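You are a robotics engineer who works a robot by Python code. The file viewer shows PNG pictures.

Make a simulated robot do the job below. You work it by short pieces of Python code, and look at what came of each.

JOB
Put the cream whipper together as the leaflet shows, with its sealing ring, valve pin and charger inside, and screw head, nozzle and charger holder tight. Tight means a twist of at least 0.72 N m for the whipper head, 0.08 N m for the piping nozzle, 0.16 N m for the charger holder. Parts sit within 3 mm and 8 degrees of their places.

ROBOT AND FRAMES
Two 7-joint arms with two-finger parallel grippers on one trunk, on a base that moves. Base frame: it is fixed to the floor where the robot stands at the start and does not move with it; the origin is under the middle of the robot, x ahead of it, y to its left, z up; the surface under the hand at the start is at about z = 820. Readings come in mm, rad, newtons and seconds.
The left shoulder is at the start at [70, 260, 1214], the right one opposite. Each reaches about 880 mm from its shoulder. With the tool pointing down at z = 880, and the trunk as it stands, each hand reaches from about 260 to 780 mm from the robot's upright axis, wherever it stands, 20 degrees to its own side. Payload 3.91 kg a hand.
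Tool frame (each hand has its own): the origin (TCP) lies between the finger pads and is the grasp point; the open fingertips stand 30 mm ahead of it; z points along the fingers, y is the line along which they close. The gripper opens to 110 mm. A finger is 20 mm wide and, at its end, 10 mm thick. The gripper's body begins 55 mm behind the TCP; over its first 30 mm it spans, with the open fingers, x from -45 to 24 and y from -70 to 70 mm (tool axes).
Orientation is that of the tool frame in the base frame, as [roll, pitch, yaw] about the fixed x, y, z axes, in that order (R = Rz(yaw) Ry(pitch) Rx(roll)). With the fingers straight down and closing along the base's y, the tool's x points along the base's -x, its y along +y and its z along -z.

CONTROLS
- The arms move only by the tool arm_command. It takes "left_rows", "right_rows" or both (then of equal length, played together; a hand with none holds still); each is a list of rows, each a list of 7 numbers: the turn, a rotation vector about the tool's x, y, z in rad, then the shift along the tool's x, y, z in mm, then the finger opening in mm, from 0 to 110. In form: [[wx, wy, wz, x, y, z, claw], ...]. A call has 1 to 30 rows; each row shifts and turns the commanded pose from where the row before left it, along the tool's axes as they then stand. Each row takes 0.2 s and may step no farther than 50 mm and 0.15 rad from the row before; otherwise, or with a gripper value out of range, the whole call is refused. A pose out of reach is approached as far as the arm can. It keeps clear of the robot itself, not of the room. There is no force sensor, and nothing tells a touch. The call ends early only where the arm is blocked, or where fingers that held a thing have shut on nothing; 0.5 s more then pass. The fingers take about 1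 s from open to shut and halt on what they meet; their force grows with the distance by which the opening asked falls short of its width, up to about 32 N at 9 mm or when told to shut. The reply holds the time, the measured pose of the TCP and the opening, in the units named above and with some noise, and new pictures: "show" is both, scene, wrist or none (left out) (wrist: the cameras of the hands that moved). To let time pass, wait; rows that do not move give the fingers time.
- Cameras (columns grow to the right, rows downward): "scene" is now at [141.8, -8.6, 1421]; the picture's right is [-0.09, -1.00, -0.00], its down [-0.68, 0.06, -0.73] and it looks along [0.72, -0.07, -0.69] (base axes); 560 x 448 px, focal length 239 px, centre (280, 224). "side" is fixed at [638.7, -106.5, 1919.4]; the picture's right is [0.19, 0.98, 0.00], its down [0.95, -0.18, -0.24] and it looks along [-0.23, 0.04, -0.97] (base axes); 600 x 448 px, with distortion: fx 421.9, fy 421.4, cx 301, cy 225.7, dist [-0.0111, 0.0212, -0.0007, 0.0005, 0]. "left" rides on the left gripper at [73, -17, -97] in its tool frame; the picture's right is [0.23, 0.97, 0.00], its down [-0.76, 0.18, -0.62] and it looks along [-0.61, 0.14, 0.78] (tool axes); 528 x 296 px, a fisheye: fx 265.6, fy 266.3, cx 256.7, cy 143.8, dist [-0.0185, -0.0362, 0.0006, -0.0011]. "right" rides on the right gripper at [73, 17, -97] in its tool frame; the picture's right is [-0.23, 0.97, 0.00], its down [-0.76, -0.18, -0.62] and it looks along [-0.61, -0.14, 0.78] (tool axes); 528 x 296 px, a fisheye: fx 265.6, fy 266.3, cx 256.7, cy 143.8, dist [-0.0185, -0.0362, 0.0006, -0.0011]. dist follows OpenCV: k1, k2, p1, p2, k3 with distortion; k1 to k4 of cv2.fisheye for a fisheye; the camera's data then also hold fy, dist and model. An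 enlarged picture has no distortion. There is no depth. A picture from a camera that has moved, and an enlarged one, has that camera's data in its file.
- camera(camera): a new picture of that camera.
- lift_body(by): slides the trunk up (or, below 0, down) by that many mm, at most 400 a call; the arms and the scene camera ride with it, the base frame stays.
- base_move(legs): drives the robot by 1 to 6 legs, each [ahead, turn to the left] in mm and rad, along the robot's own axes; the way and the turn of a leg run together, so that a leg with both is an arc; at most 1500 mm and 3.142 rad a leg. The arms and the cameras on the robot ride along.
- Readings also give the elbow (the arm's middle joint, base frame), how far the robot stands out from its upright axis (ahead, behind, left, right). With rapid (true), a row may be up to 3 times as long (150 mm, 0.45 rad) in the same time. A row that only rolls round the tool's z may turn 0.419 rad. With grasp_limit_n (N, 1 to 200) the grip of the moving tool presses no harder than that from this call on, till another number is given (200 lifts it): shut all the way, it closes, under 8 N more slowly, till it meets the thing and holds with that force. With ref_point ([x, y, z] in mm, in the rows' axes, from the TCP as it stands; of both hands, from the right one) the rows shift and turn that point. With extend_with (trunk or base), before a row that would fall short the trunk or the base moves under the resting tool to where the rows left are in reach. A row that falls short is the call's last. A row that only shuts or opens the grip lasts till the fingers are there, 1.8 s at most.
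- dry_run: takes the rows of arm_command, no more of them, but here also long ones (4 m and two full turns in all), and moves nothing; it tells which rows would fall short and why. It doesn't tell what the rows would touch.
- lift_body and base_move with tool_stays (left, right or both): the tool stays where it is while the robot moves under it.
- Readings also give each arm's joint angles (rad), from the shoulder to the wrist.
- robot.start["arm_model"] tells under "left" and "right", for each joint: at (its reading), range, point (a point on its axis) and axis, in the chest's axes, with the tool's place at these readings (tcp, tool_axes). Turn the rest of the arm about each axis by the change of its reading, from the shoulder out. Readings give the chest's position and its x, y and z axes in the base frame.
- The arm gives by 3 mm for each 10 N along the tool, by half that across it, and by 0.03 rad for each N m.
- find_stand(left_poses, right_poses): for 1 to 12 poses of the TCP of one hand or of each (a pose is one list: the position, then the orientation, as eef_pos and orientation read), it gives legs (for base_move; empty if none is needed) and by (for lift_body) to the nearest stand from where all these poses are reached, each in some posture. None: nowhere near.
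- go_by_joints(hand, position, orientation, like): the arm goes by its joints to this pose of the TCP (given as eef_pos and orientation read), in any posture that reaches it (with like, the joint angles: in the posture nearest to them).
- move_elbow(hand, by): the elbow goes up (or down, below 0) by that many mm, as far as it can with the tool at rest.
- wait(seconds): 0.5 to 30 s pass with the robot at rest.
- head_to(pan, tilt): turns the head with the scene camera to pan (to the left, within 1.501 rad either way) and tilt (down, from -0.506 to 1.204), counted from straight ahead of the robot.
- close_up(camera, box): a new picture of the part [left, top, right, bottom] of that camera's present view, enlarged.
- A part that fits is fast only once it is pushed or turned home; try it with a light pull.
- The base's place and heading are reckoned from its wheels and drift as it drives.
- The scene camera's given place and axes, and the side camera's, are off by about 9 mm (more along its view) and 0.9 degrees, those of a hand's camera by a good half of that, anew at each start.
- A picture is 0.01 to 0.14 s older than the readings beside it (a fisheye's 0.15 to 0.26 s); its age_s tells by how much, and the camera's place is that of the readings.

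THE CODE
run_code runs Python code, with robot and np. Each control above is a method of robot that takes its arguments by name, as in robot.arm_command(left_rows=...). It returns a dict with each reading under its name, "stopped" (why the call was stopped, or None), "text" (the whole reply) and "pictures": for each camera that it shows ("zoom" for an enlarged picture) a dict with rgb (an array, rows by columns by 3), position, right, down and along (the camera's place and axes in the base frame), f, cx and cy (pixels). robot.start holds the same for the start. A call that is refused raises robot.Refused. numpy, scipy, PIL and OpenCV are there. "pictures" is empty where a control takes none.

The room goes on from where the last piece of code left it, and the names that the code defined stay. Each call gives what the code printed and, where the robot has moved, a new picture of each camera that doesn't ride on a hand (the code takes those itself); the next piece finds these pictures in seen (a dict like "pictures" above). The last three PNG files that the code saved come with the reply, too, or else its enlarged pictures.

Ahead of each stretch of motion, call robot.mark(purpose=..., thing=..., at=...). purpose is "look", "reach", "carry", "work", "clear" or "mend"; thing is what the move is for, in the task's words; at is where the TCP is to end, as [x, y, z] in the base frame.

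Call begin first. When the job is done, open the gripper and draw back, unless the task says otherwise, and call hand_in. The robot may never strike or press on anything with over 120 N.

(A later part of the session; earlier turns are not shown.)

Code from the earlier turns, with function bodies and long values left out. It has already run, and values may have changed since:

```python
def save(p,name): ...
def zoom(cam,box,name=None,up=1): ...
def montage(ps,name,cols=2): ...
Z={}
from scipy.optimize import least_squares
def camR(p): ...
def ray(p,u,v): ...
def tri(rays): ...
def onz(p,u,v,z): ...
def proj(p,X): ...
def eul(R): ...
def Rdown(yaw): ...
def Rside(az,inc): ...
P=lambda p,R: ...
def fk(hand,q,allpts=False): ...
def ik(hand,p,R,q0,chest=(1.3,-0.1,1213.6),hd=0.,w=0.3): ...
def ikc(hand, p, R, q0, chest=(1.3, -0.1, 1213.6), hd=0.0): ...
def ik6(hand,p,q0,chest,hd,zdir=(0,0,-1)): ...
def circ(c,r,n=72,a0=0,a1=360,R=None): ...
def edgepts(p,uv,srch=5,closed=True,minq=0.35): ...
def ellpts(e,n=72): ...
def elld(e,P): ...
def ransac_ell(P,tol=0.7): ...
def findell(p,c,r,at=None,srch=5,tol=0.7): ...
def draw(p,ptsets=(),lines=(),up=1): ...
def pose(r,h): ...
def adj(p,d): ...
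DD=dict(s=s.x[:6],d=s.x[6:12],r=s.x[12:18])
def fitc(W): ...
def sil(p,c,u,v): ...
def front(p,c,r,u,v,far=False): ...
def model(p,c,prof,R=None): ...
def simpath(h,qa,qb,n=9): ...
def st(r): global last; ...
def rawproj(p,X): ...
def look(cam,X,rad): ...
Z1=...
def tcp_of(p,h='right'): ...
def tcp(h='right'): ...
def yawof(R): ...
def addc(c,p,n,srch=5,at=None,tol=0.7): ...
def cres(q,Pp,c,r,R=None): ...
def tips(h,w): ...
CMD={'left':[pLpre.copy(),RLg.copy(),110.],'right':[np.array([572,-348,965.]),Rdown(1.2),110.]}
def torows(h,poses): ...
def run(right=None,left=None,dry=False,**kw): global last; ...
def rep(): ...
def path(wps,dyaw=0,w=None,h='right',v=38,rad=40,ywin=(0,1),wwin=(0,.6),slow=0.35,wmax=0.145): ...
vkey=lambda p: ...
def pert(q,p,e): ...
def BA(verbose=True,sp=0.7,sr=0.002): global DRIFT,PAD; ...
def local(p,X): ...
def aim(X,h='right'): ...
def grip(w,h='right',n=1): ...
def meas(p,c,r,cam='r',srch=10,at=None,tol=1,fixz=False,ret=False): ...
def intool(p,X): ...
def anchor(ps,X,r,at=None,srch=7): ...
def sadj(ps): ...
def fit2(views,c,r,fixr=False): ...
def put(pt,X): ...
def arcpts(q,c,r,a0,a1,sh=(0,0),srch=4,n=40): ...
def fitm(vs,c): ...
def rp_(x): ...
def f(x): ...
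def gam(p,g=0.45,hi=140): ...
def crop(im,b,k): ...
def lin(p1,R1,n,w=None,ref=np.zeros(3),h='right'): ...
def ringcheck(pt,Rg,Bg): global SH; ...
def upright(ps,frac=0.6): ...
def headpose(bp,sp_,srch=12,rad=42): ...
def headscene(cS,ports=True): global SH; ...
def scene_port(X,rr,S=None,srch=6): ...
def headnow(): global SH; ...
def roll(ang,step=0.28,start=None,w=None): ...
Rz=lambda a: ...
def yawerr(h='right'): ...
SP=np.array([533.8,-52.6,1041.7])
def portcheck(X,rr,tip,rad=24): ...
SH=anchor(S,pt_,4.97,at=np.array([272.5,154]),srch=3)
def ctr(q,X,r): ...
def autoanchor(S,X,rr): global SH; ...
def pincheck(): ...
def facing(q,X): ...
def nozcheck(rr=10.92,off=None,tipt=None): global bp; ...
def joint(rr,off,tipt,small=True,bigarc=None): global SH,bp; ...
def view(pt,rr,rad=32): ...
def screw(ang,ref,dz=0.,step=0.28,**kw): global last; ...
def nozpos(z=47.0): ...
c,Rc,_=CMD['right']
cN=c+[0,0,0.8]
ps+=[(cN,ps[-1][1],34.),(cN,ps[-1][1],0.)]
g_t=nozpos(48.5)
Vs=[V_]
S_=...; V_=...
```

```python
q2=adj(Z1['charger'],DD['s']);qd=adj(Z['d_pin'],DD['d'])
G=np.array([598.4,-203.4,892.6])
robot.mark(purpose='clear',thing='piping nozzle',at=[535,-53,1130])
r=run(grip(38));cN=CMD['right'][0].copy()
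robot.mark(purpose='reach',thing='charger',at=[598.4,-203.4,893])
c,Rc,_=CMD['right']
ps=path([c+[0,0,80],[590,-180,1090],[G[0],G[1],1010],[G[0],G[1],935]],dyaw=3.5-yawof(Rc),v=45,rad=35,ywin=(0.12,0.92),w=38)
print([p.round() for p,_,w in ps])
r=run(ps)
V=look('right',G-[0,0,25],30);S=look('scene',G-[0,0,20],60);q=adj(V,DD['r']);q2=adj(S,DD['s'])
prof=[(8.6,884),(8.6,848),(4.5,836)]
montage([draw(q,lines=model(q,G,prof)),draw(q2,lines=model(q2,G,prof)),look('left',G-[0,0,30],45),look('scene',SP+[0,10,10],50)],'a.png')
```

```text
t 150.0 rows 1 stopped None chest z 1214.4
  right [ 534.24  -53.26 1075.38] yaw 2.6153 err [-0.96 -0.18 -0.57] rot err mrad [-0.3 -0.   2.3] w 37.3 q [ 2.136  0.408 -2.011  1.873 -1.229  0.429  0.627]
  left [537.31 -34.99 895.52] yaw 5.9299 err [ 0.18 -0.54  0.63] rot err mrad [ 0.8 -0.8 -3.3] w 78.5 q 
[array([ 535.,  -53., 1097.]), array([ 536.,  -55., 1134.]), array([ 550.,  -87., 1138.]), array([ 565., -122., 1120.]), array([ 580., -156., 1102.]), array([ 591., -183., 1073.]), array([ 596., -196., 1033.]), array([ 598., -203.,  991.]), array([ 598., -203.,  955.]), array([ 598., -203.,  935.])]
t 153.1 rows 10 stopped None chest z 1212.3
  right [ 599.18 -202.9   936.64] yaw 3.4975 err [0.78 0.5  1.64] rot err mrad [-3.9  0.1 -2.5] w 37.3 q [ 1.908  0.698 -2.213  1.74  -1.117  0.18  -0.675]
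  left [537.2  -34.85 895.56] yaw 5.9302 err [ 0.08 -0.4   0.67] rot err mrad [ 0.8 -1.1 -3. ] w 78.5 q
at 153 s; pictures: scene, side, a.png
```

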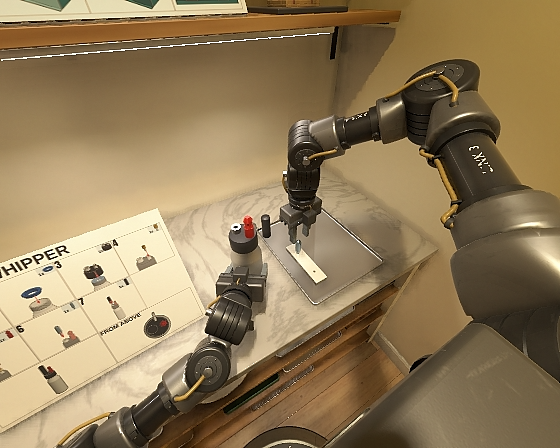

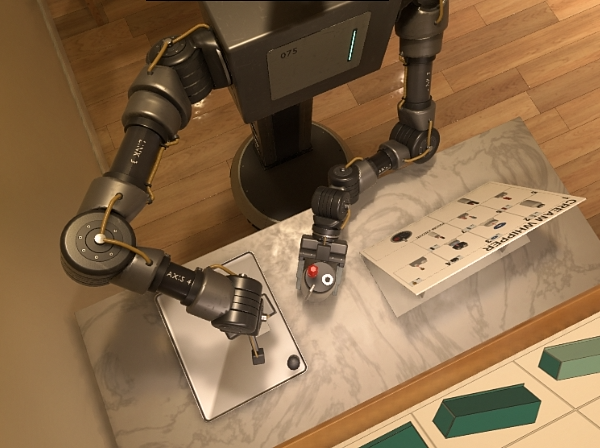

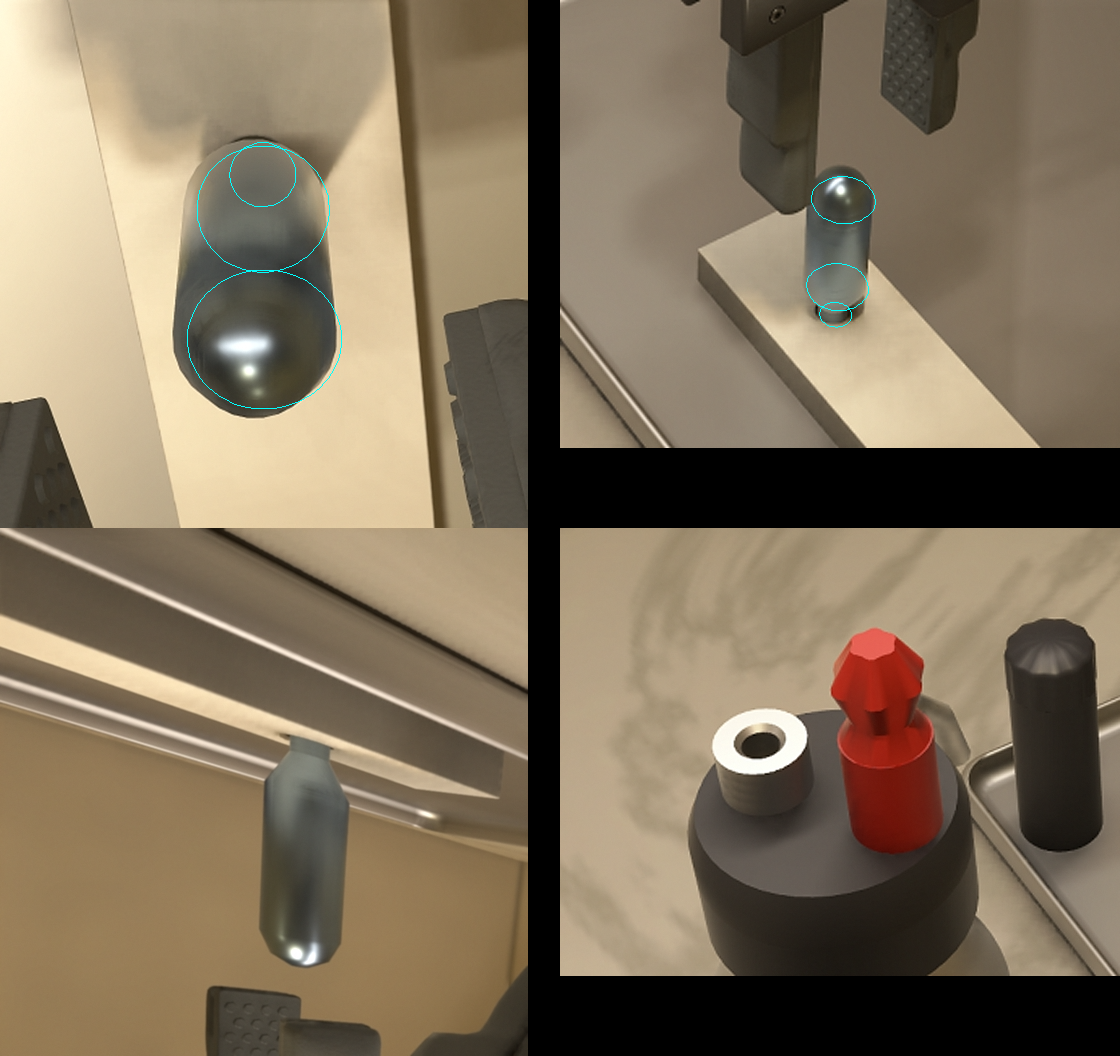

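```python
g=onz(q,255,338,883.5);print(g,intool(V,g))
print('hand',sil(q,g,173,335),sil(q,g,337,335),sil(q,g,185,205),sil(q,g,326,205))
Lc=look('left',G-[0,0,30],45);ql=adj(Lc,DD['l'])
print('left',[sil(ql,g,u,v-528) for u,v in((265,780),(349,800),(260,927),(342,945),(287,752),(329,760),(302,967),(287,737))])
print('scene',[sil(q2,g,u,v) for u,v in((249,200),(314,203),(245,280),(309,283))])
```

```text
[ 598.458 -202.317  883.5  ] [-0.402 -0.987 53.14 ]
hand (-9.1, 884.8) (9.1, 884.8) (-9.1, 849.0) (9.2, 849.1)
left [(-16.0, 850.2), (2.0, 849.6), (-16.2, 886.8), (2.2, 887.9), (-11.7, 842.2), (-2.8, 841.2), (-6.8, 895.7), (-11.8, 838.7)]
scene [(8.2, 883.6), (-9.3, 884.2), (8.2, 850.5), (-9.6, 851.3)]
at 153 s; pictures: 868_zoom.png
```

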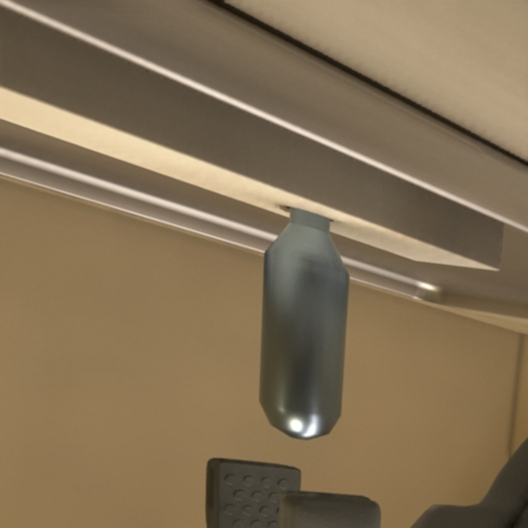

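```python
c,Rc,_=CMD['right']
ps=path([c+Rc@[-0.3,-0.9,41.5]],v=18,w=30);ps+=[(ps[-1][0],Rc,30.),(ps[-1][0],Rc,0.)]
r=run(ps,grasp_limit_n=20)
t,R=tcp();V=look('right',t+R@[0,0,30],28);q=adj(V,DD['r'])
montage([draw(q,lines=model(q,t,[(9.1,883.5),(9.1,848)])),look('left',G-[0,0,30],45)],'a.png')
```

```text
t 155.6 rows 6 stopped None chest z 1211.9
  right [ 596.74 -202.36  894.82] yaw 3.5 err [-1.07  0.3   1.32] rot err mrad [-1.6 -1.3  0. ] w 16.6 q [ 1.791  0.707 -2.166  1.705 -1.103  0.103 -0.707]
  left [537.2  -34.85 895.57] yaw 5.9302 err [ 0.08 -0.4   0.67] rot err mrad [ 0.8 -1.2 -3. ] w 78.5 q
at 156 s; pictures: scene, side, a.png
```

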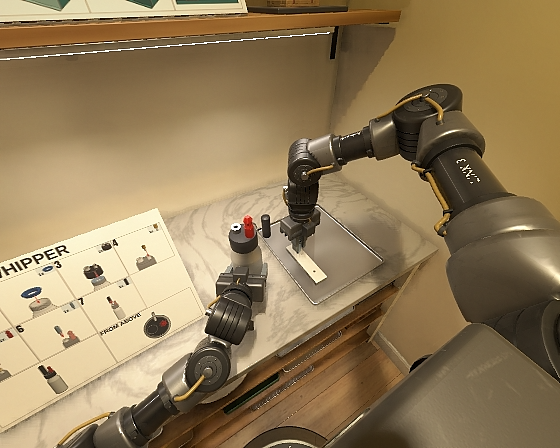

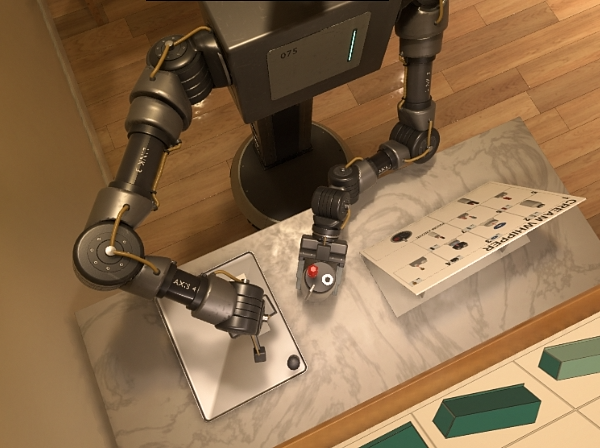

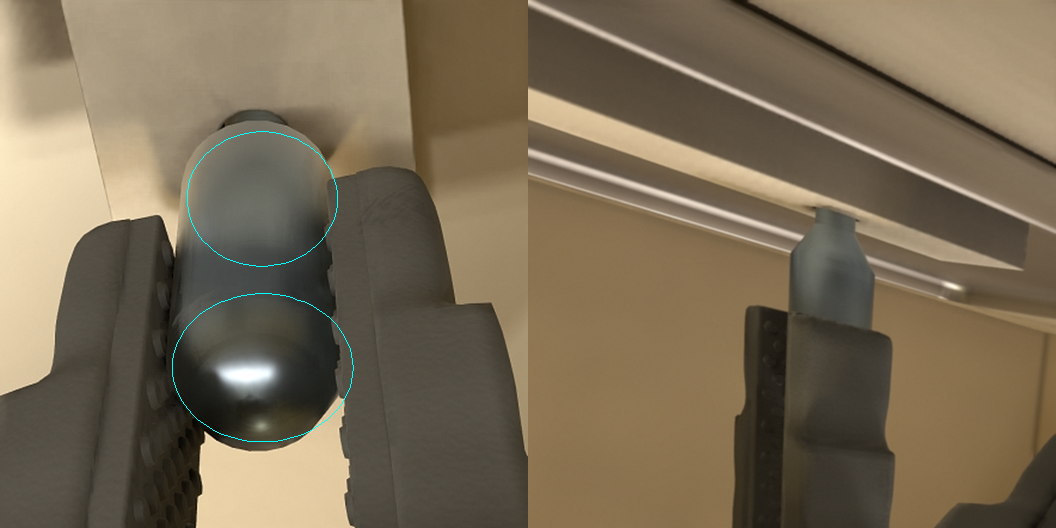

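```python
robot.mark(purpose='carry',thing='charger',at=[556,-25.7,1099])
c,Rc,_=CMD['right']
ps=[(c+[0,0,8],Rc,0.)];sv=CMD['right'];CMD['right']=list(ps[0])
ps+=path([c+[0,0,130],[596,-95,1138],[556.0,-25.9,1128]],dyaw=0.2,v=45,rad=50);CMD['right']=sv
print([p.round() for p,_,w in ps]);r=run(ps)
t,R=tcp();BP=np.array([556,-25.4,1042.]);V=look('right',t+R@[0,0,60],26);S=look('scene',BP+[0,0,28],45)
bp=meas(V,BP,11.157,srch=18);print(intool(V,bp));autoanchor(S,bp,11.157)
q=adj(V,DD['r']);q2=sadj(S);montage([draw(q,lines=model(q,bp,[(11.157,bp[2])])),S],'a.png')
montage([crop(draw(q,up=3),(130,30,400,330),3),crop(draw(q2,up=4),(190,150,380,380),4)],'b.png')
```

```text
[array([ 598., -203.,  902.]), array([ 598., -203.,  924.]), array([ 598., -203.,  964.]), array([ 598., -198., 1009.]), array([ 597., -178., 1048.]), array([ 597., -148., 1081.]), array([ 596., -117., 1113.]), array([ 585.,  -79., 1133.]), array([ 567.,  -45., 1131.]), array([ 556.,  -26., 1128.])]
t 158.2 rows 10 stopped None chest z 1212.4
  right [ 556.05  -25.4  1128.71] yaw 3.6954 err [0.05 0.5  0.71] rot err mrad [ 0.7  4.6 -4.6] w 16.6 q [ 2.225  0.305 -2.044  1.677 -1.253  0.593 -0.56 ]
  left [537.39 -35.01 895.56] yaw 5.9305 err [ 0.27 -0.56  0.66] rot err mrad [ 0.6 -1.9 -2.7] w 78.5 q 
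   fit [ 557.1   -25.31 1042.19] n 78 rms 0.2
[ 1.244  0.737 86.508]
   SH [1.65 1.4  1.74] 0.23
at 158 s; pictures: scene, side, a.png, b.png
```

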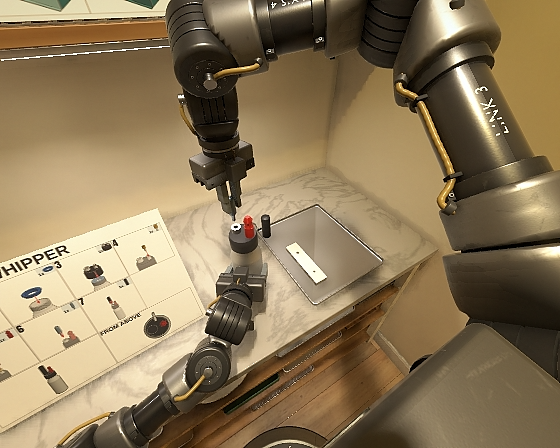

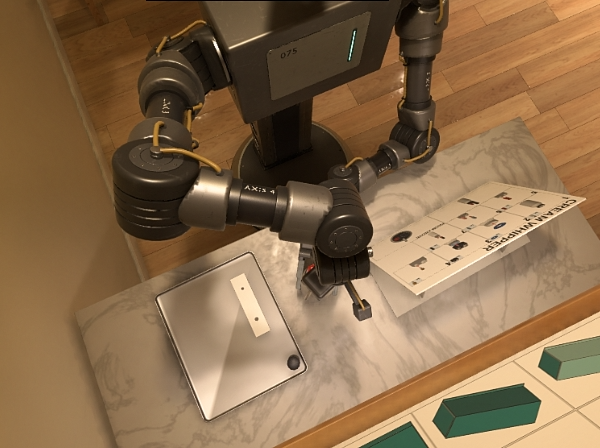

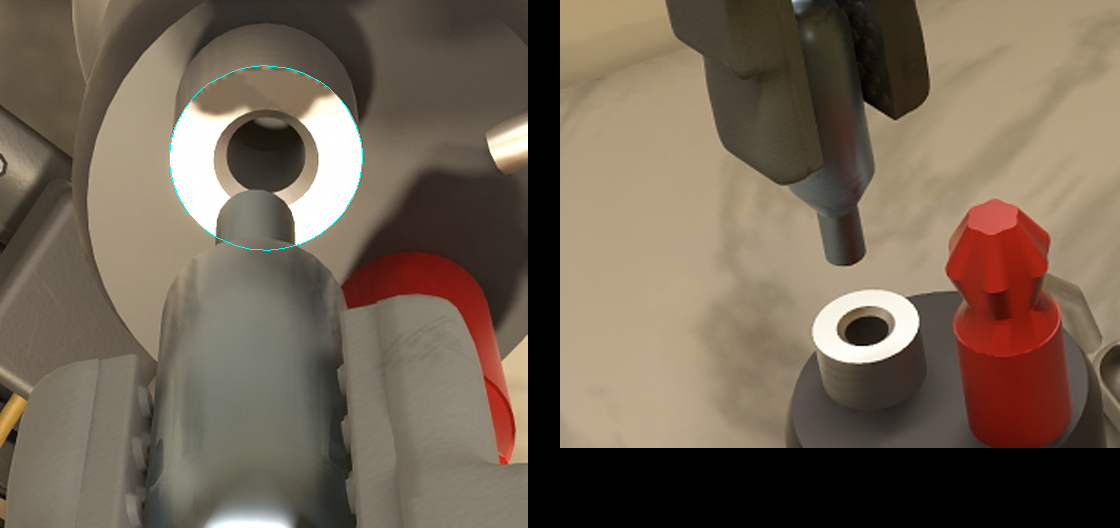

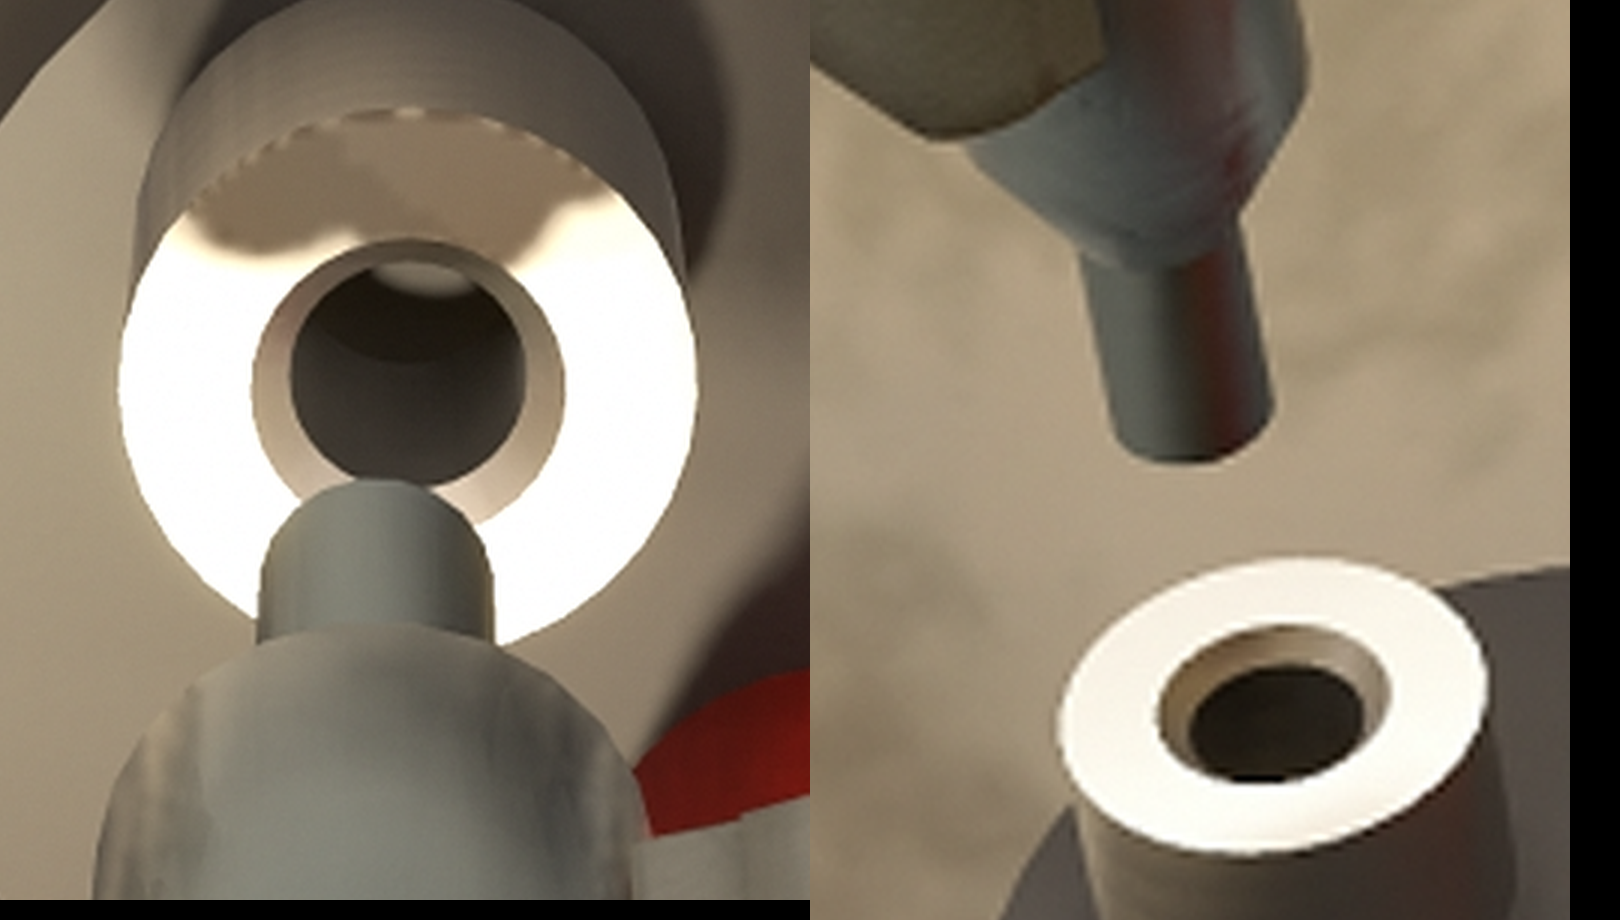

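```python
g=tri([ray(q,255.5,225),ray(q2,286,253)]);print(g);g=g[0]
for sr in(4,2):
    a=arcpts(q,g,4.15,facing(q,g)-85,facing(q,g)+85,srch=sr);b=arcpts(q2,g,4.15,facing(q2,g)-85,facing(q2,g)+85,srch=sr);x=fit2([(q,a),(q2,b)],g,4.15);g=x[:3]
rN=x[3];ct=intool(V,g);print('tip in tool',ct,'port - tip',bp-g)
print('bore',sil(q,bp,227,155),sil(q,bp,305.5,155))
print('body',sil(q,g,161,325),sil(q,g,345,300),sil(q2,g,314,165))
```

```text
(array([ 558.148,  -23.94 , 1062.428]), [np.float64(0.15963035050693727), np.float64(0.15963035050694288)])
   fit2 [ 558.08  -23.86 1062.56    4.13] [38, 40] 0.67
   fit2 [ 558.05  -23.85 1062.6     4.13] [36, 40] 0.53
tip in tool [ 2.745 -0.062 66.102] port - tip [ -0.95   -1.455 -20.403]
bore (-4.6, 1041.0) (4.6, 1041.0)
body (-8.9, 1086.5) (8.8, 1080.9) (-8.9, 1084.5)
at 158 s; pictures: none, as the robot has not moved
```

```python
bpRaw=bp-SH
def chargercheck(fit=True):
    global SH,bp
    t,R=tcp();g=t+R@ct;V=look('right',t+R@[0,0,60],26);S=look('scene',BP+[0,0,20],45);q=adj(V,DD['r']);q20=adj(S,DD['s']);q2=sadj(S)
    if fit:
        sb=findell(q20,bpRaw,11.157,srch=4);dd=g-q20['position'];dd/=np.linalg.norm(dd);x=np.r_[bpRaw+SH,SH]
        for sr in(10,5,2):
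            q2['position']=q20['position']+x[3:];sn=arcpts(q2,g,rN,facing(q2,g)-85,facing(q2,g)+85,srch=min(sr,6));hb=arcpts(q,x[:3],11.157,facing(q,g)-115,facing(q,g)+115,srch=sr*1.5,n=70)
            def f(x):
                q2['position']=q20['position']+x[3:];return np.r_[cres(q,hb,x[:3],11.157),cres(q2,sb,x[:3],11.157),cres(q2,sn,g,rN),10*x[3:]@dd]
            s=least_squares(f,x,loss='soft_l1',f_scale=.5);x=s.x
        bp,SH=x[:3],x[3:];print('rms',np.sqrt(np.mean(s.fun**2)).round(2),'port - tip',(bp-g).round(2),'SH',SH.round(2));q2=sadj(S)
    ml=lambda qq:model(qq,bp,[(11.157,bp[2])])+model(qq,g,[(rN,g[2])])
    montage([draw(q,lines=ml(q)),draw(q2,lines=ml(q2)),V,S],'a.png');return bp-g
r=run(path([CMD['right'][0]+[-0.8,-1.1,-16.5]],v=10))
d=chargercheck()
```

```text
t 159.1 rows 3 stopped None chest z 1212.4
  right [ 553.2   -25.8  1112.14] yaw 3.6971 err [-2.    1.2   0.64] rot err mrad [-0.1  7.5 -2.8] w 16.6 q [ 2.192  0.314 -2.044  1.703 -1.236  0.553 -0.539]
  left [537.39 -35.02 895.56] yaw 5.9304 err [ 0.27 -0.57  0.66] rot err mrad [ 0.5 -1.9 -2.8] w 78.5 q 
rms 0.65 port - tip [ 1.74 -0.37 -5.02] SH [0.89 1.81 0.91]
at 159 s; pictures: scene, side, a.png
```

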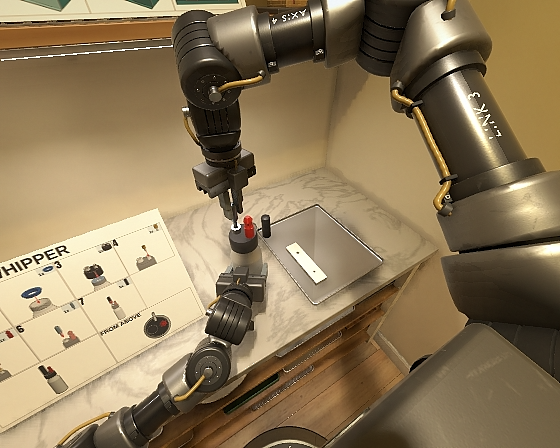

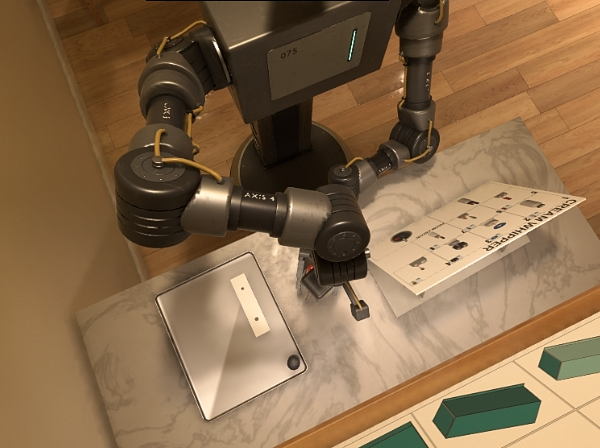

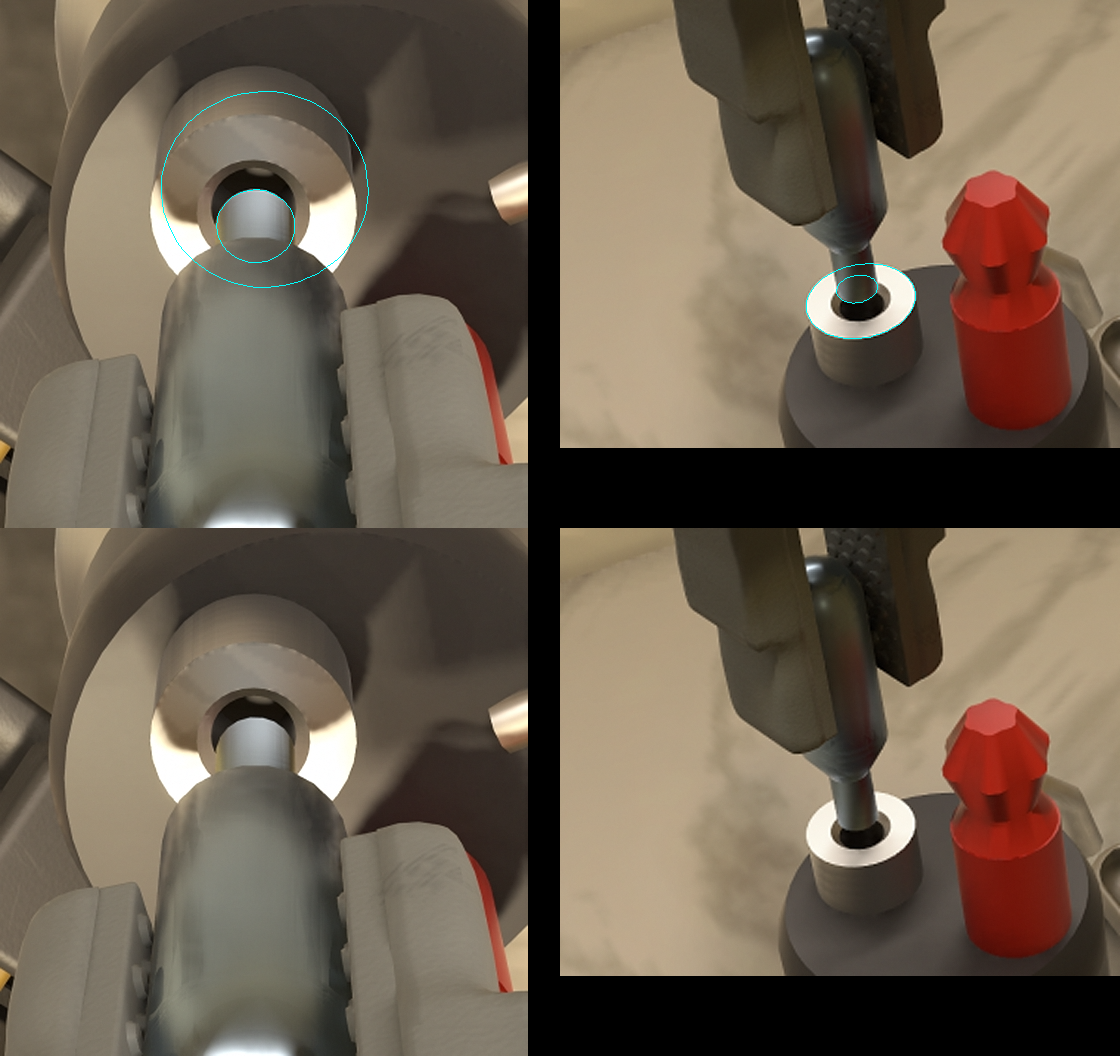

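```python
t,R=tcp();g=t+R@ct;V=look('right',t+R@[0,0,60],26);S=look('scene',BP+[0,0,20],45);q=adj(V,DD['r']);q2=sadj(S)
bp=tri([ray(q,253.5,211),ray(q2,301,301)]);print(bp);bp=bp[0]
hb=arcpts(q,bp,11.157,facing(q,g)-115,facing(q,g)+115,srch=3,n=70);hc=arcpts(q,bp,6.14,facing(q,g)-100,facing(q,g)+100,srch=3);sb=findell(q2,bp,11.157,srch=3)
bp=fitm([(q,hb,11.157,0),(q,hc,6.14,0),(q2,sb,11.157,0)],bp);print('port - tip',bp-g)
montage([draw(q,[hb,hc]),draw(q2,[sb])],'a.png')
```

```text
(array([ 555.05 ,  -24.323, 1042.446]), [np.float64(0.3121384335618803), np.float64(0.3121384335618726)])
   fitm [ 555.02  -24.47 1042.59] 1.27
port - tip [ 0.017 -0.158 -3.439]
at 159 s; pictures: a.png
```

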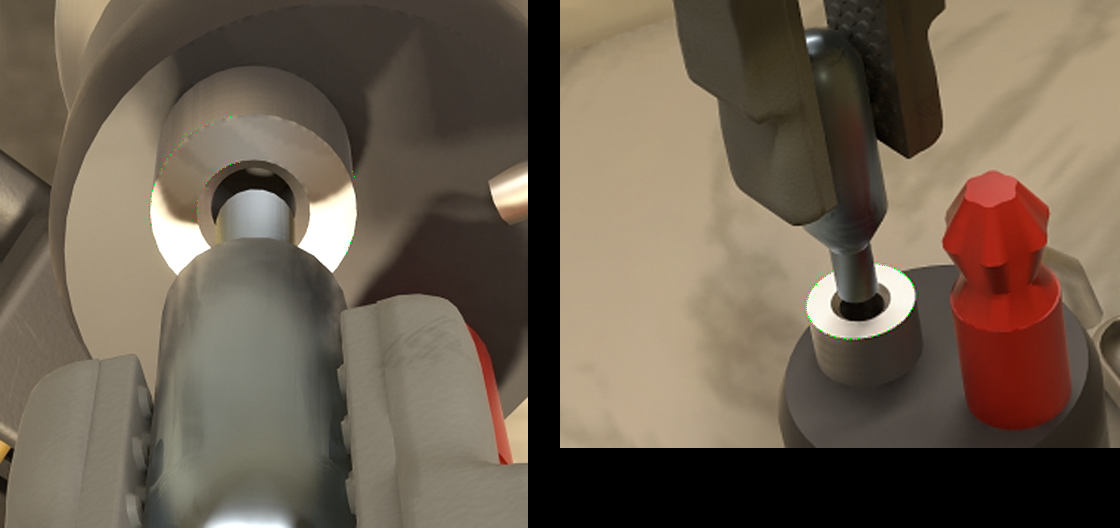

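```python
c,Rc,_=CMD['right']
r=run([(c+[0,0,-dz],Rc,0.) for dz in(2,4,6,9,12)])
d=chargercheck(fit=False)
```

```text
t 160.5 rows 5 stopped None chest z 1212.4
  right [ 553.66  -27.37 1099.91] yaw 3.6992 err [-1.54 -0.37  0.41] rot err mrad [-1.3  5.4 -0.8] w 16.6 q [ 2.171  0.319 -2.044  1.716 -1.225  0.527 -0.527]
  left [537.37 -34.98 895.59] yaw 5.9299 err [ 0.25 -0.53  0.7 ] rot err mrad [ 0.5 -2.2 -3.3] w 78.5 q
at 160 s; pictures: scene, side, a.png
```

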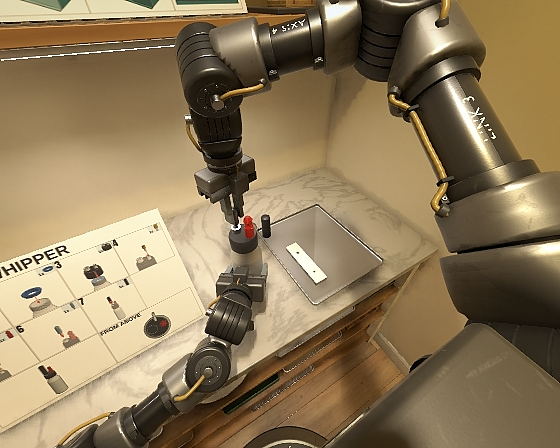

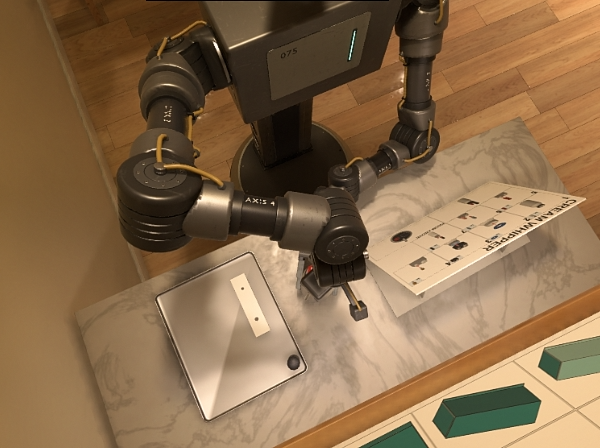

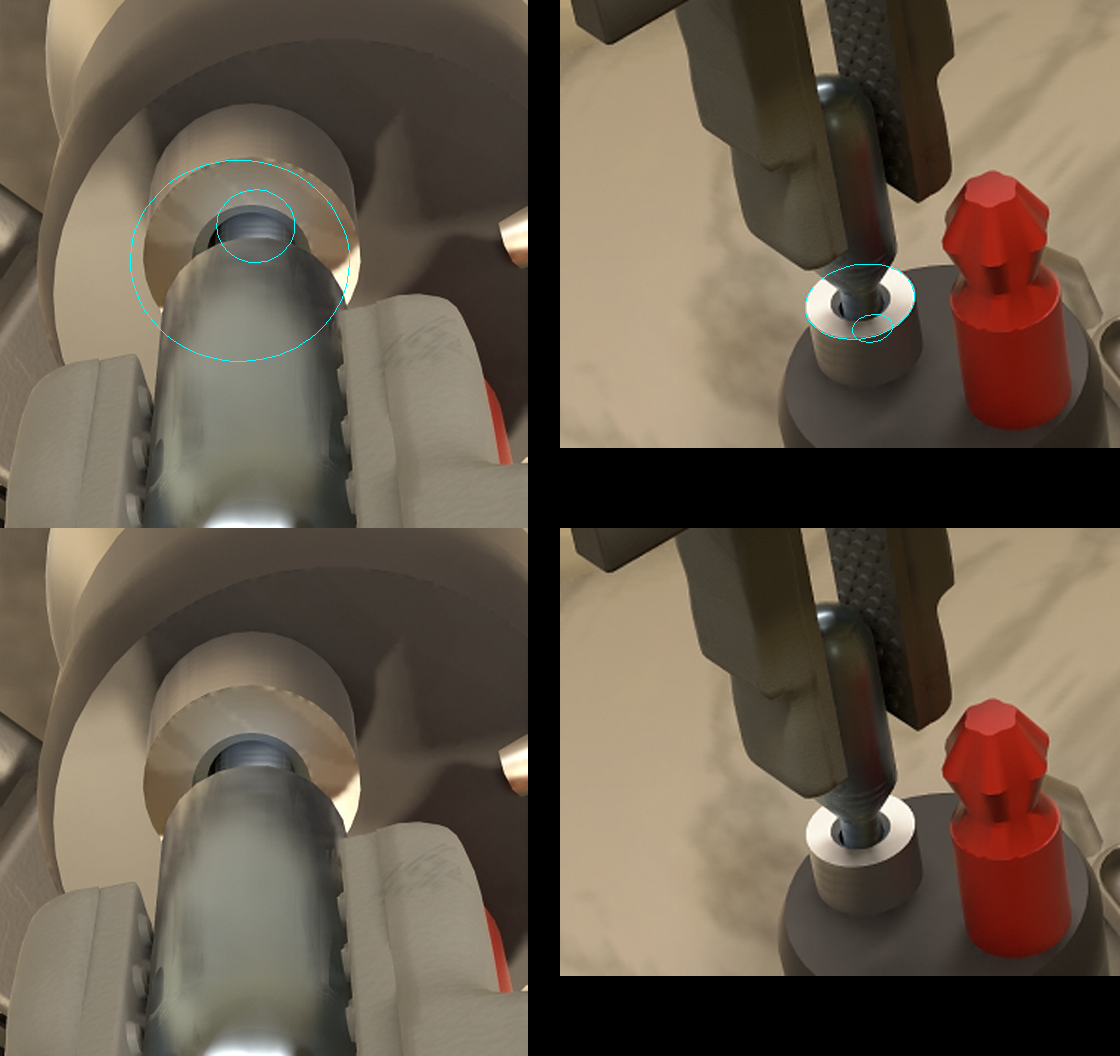

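```python
c,Rc,_=CMD['right']
r=run([(c+[0,0,-dz],Rc,0.) for dz in(2.5,5,7)])
d=chargercheck(fit=False)
```

```text
t 161.2 rows 3 stopped None chest z 1212.5
  right [ 554.28  -27.06 1094.5 ] yaw 3.6964 err [-0.92 -0.06  2.  ] rot err mrad [ 0.7  4.5 -3.6] w 16.6 q [ 2.162  0.321 -2.046  1.719 -1.222  0.517 -0.524]
  left [537.37 -34.97 895.5 ] yaw 5.9299 err [ 0.25 -0.52  0.61] rot err mrad [ 0.4 -2.3 -3.3] w 78.5 q
at 161 s; pictures: scene, side, a.png
```

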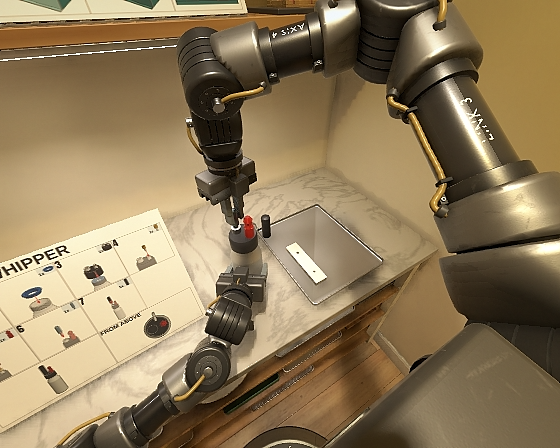

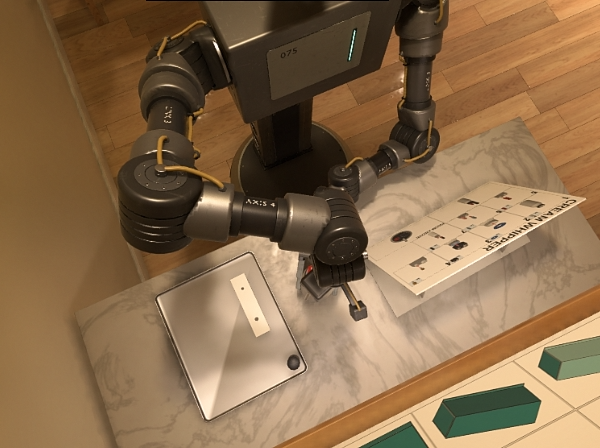

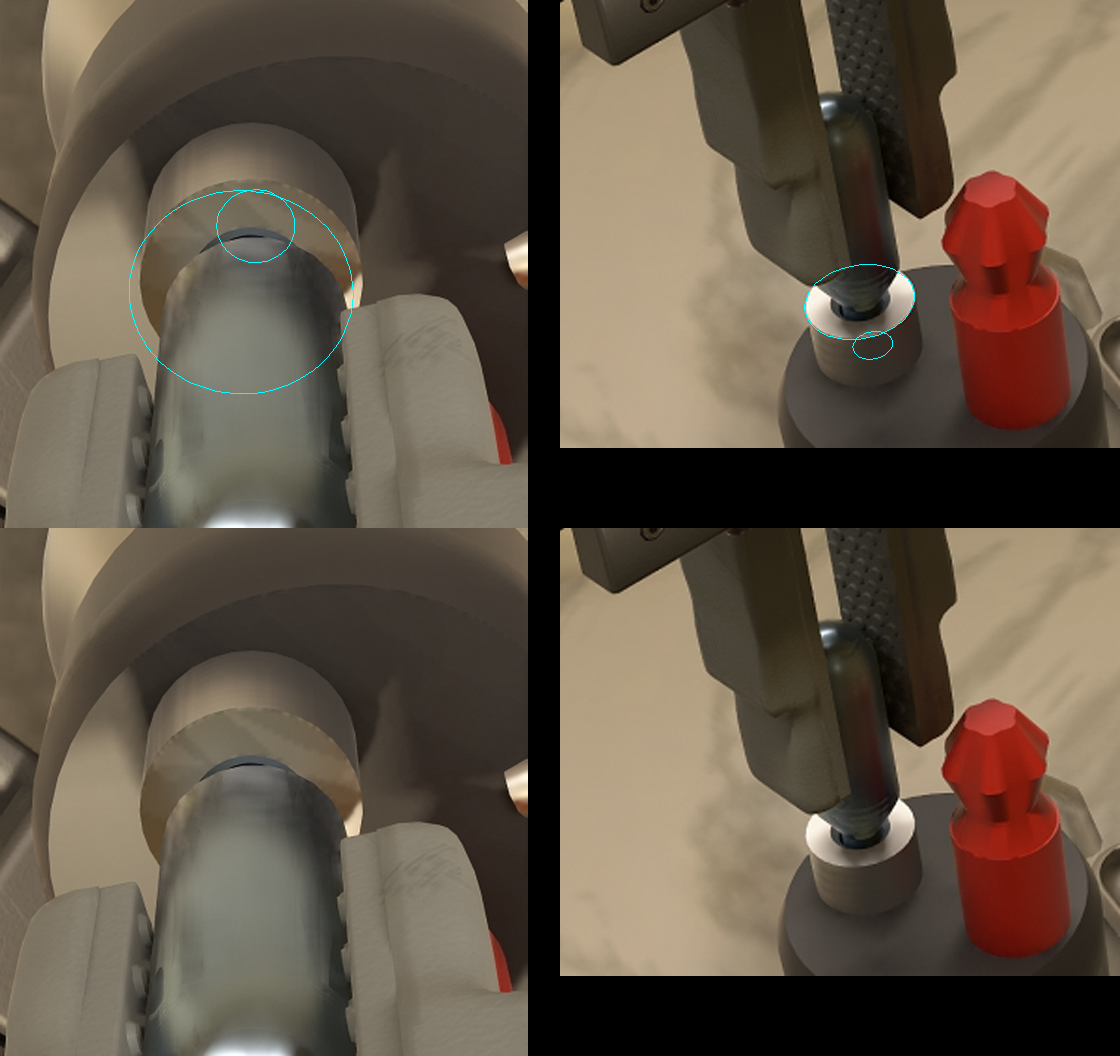

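```python
robot.mark(purpose='clear',thing='charger',at=[555,-27,1145])
r=run(grip(32))
K=np.array([714.0,-130.0,915.5])
robot.mark(purpose='reach',thing='charger holder',at=[714,-130,917])
c,Rc,_=CMD['right']
ps=path([c+[0,0,68],[655,-98,1030],[K[0],K[1],980],[K[0],K[1],957]],dyaw=4.85-yawof(Rc),v=42,rad=26,ywin=(0.15,0.95),w=52,wwin=(0.2,1))
print([(p.round(),w) for p,_,w in ps])
r=run(ps)
V=look('right',K-[0,0,25],32);S=look('scene',K-[0,0,25],65);q=adj(V,DD['r']);q2=adj(S,DD['s'])
prof=[(15.4,909),(14.75,823.5)]
montage([draw(gam(q,.8,170),lines=model(q,K,prof)),draw(q2,lines=model(q2,K,prof)),look('side',BP+[0,0,10],55),look('scene',BP+[0,0,15],50)],'a.png')
```

```text
t 161.8 rows 1 stopped None chest z 1212.3
  right [ 554.69  -26.87 1093.6 ] yaw 3.7069 err [-0.51  0.13  1.1 ] rot err mrad [-0.9  3.9  6.9] w 32.0 q [ 2.159  0.321 -2.046  1.723 -1.218  0.511 -0.529]
  left [537.37 -34.98 895.6 ] yaw 5.9299 err [ 0.25 -0.52  0.71] rot err mrad [ 0.5 -2.3 -3.3] w 78.5 q 
[(array([ 555.,  -27., 1113.]), 32.0), (array([ 557.,  -28., 1147.]), 32.0), (array([ 577.,  -43., 1132.]), 52.0), (array([ 595.,  -55., 1108.]), 52.0), (array([ 613.,  -68., 1085.]), 52.0), (array([ 631.,  -81., 1061.]), 52.0), (array([ 649.,  -94., 1038.]), 52.0), (array([ 670., -106., 1017.]), 52.0), (array([ 693., -118.,  998.]), 52.0), (array([ 712., -129.,  976.]), 52.0), (array([ 714., -130.,  957.]), 52.0)]
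t 163.5 rows 11 stopped stopped in row 6 (right hand): the arm was blocked; the commanded pose is now the measured one chest z 1212.1
  right [ 604.41  -57.13 1118.77] yaw 4.0883 err [-109.59   72.87  161.77] rot err mrad [  33.4   55.4 -762. ] w 51.3 q [ 2.231  0.33  -2.227  1.536 -1.129  0.679 -1.114]
  left [539.58 -37.46 895.53] yaw 5.9265 err [ 2.46 -3.01  0.63] rot err mrad [-0.2 -2.4 -6.7] w 78.5 q
at 163 s; pictures: scene, side, a.png
```

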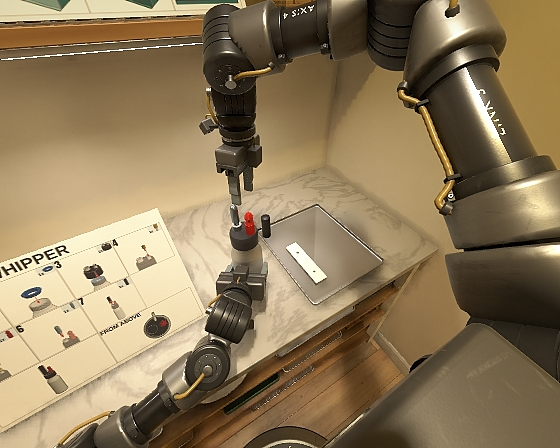

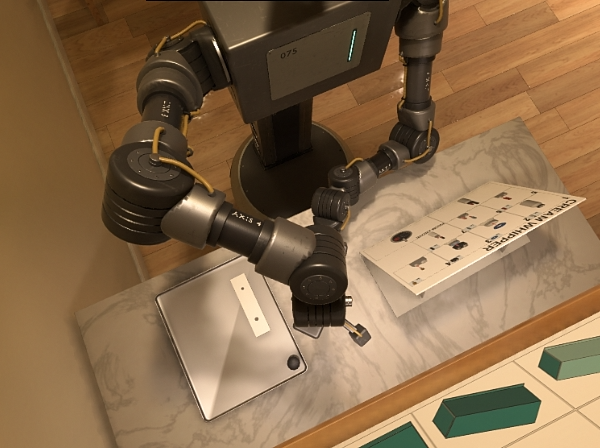

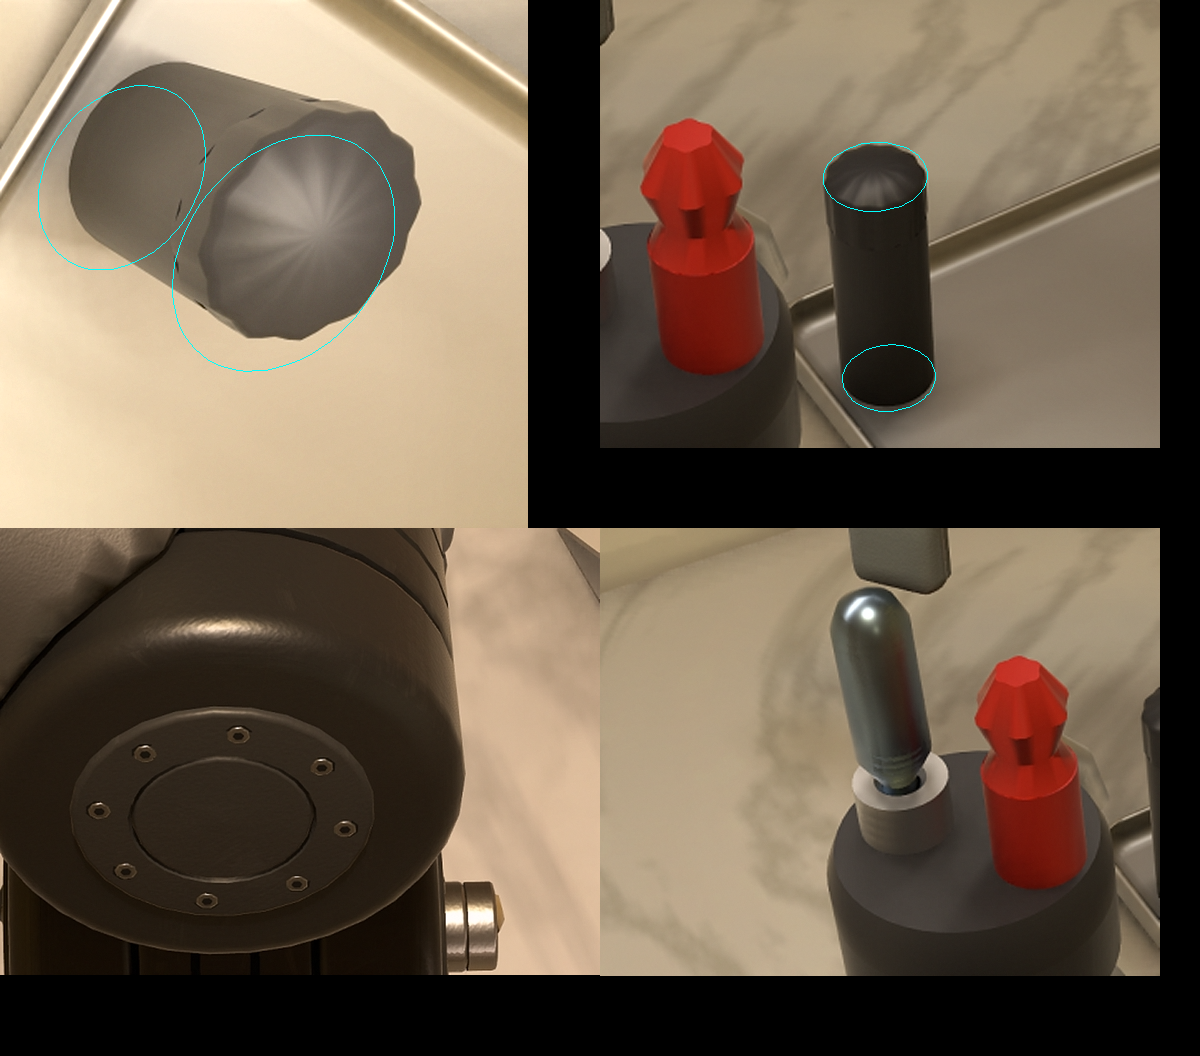

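```python
print(r['text'])
t,R=tcp();print(t,R);print(tcp('left'),CMD['left'])
Sa=look('scene',[550,-35,990],140);Sb=look('scene',BP+[0,0,25],55)
Vf=robot.camera(camera='right')['pictures']['right'];Lf=robot.camera(camera='left')['pictures']['left']
Vb=look('right',BP+[0,0,20],50);Lb=zoom('left',[130,0,400,200])
q2=sadj(Sa);Bn=np.array([546.4,-37.6,0])
montage([draw(q2,lines=model(q2,Bn,[(40.2,953),(31.15,1028)])),Sb,Vb,Vf,Lf,Lb],'a.png',3)
```

```text
time: 163.5
left_eef_pos: [539.3, -36.5, 894.3]
left_orientation: [-3.139, 1.152, 2.787]
left_gripper_width: 78.5
left_joint angles: [0.609, -0.033, -1.349, 1.669, 0.501, -0.981, 0.421]
left_elbow: [226.8, 284.0, 908.0]
right_eef_pos: [604.5, -58.0, 1118.9]
right_orientation: [-3.079, -0.021, 0.946]
right_gripper_width: 51.3
right_joint angles: [2.231, 0.33, -2.227, 1.536, -1.129, 0.679, -1.114]
right_elbow: [448.2, -257.5, 1424.6]
right joints allow a turn about the tool's z of: [4.189, -2.094]
trunk travel left (down, up): [-725.0, 215.0]
robot x, y, heading: [1.5, 0.1, 0.246]
stands out: [667.0, 284.0, 323.0, 441.0]
chest position: [-0.2, -1.1, 1212.1]
chest axes: [[0.9695, 0.2452, 0.0001], [-0.2452, 0.9695, 0.0002], [0.0, -0.0003, 1.0]]
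head pan, tilt: [-0.55, 0.756]
stopped in row 6 (right hand): the arm was blocked; the commanded pose is now the measured one
[ 604.413  -57.134 1118.768] [[ 0.585  0.81  -0.038]
 [ 0.811 -0.583  0.05 ]
 [ 0.019 -0.06  -0.998]]
(array([539.577, -37.461, 895.528]), array([[-0.38 ,  0.349,  0.857],
       [ 0.142,  0.937, -0.319],
       [-0.914,  0.001, -0.406]])) [array([537.121, -34.451, 894.893]), array([[-0.383,  0.343,  0.858],
       [ 0.14 ,  0.939, -0.313],
       [-0.913,  0.   , -0.408]]), 0.0]
at 163 s; pictures: a.png
```

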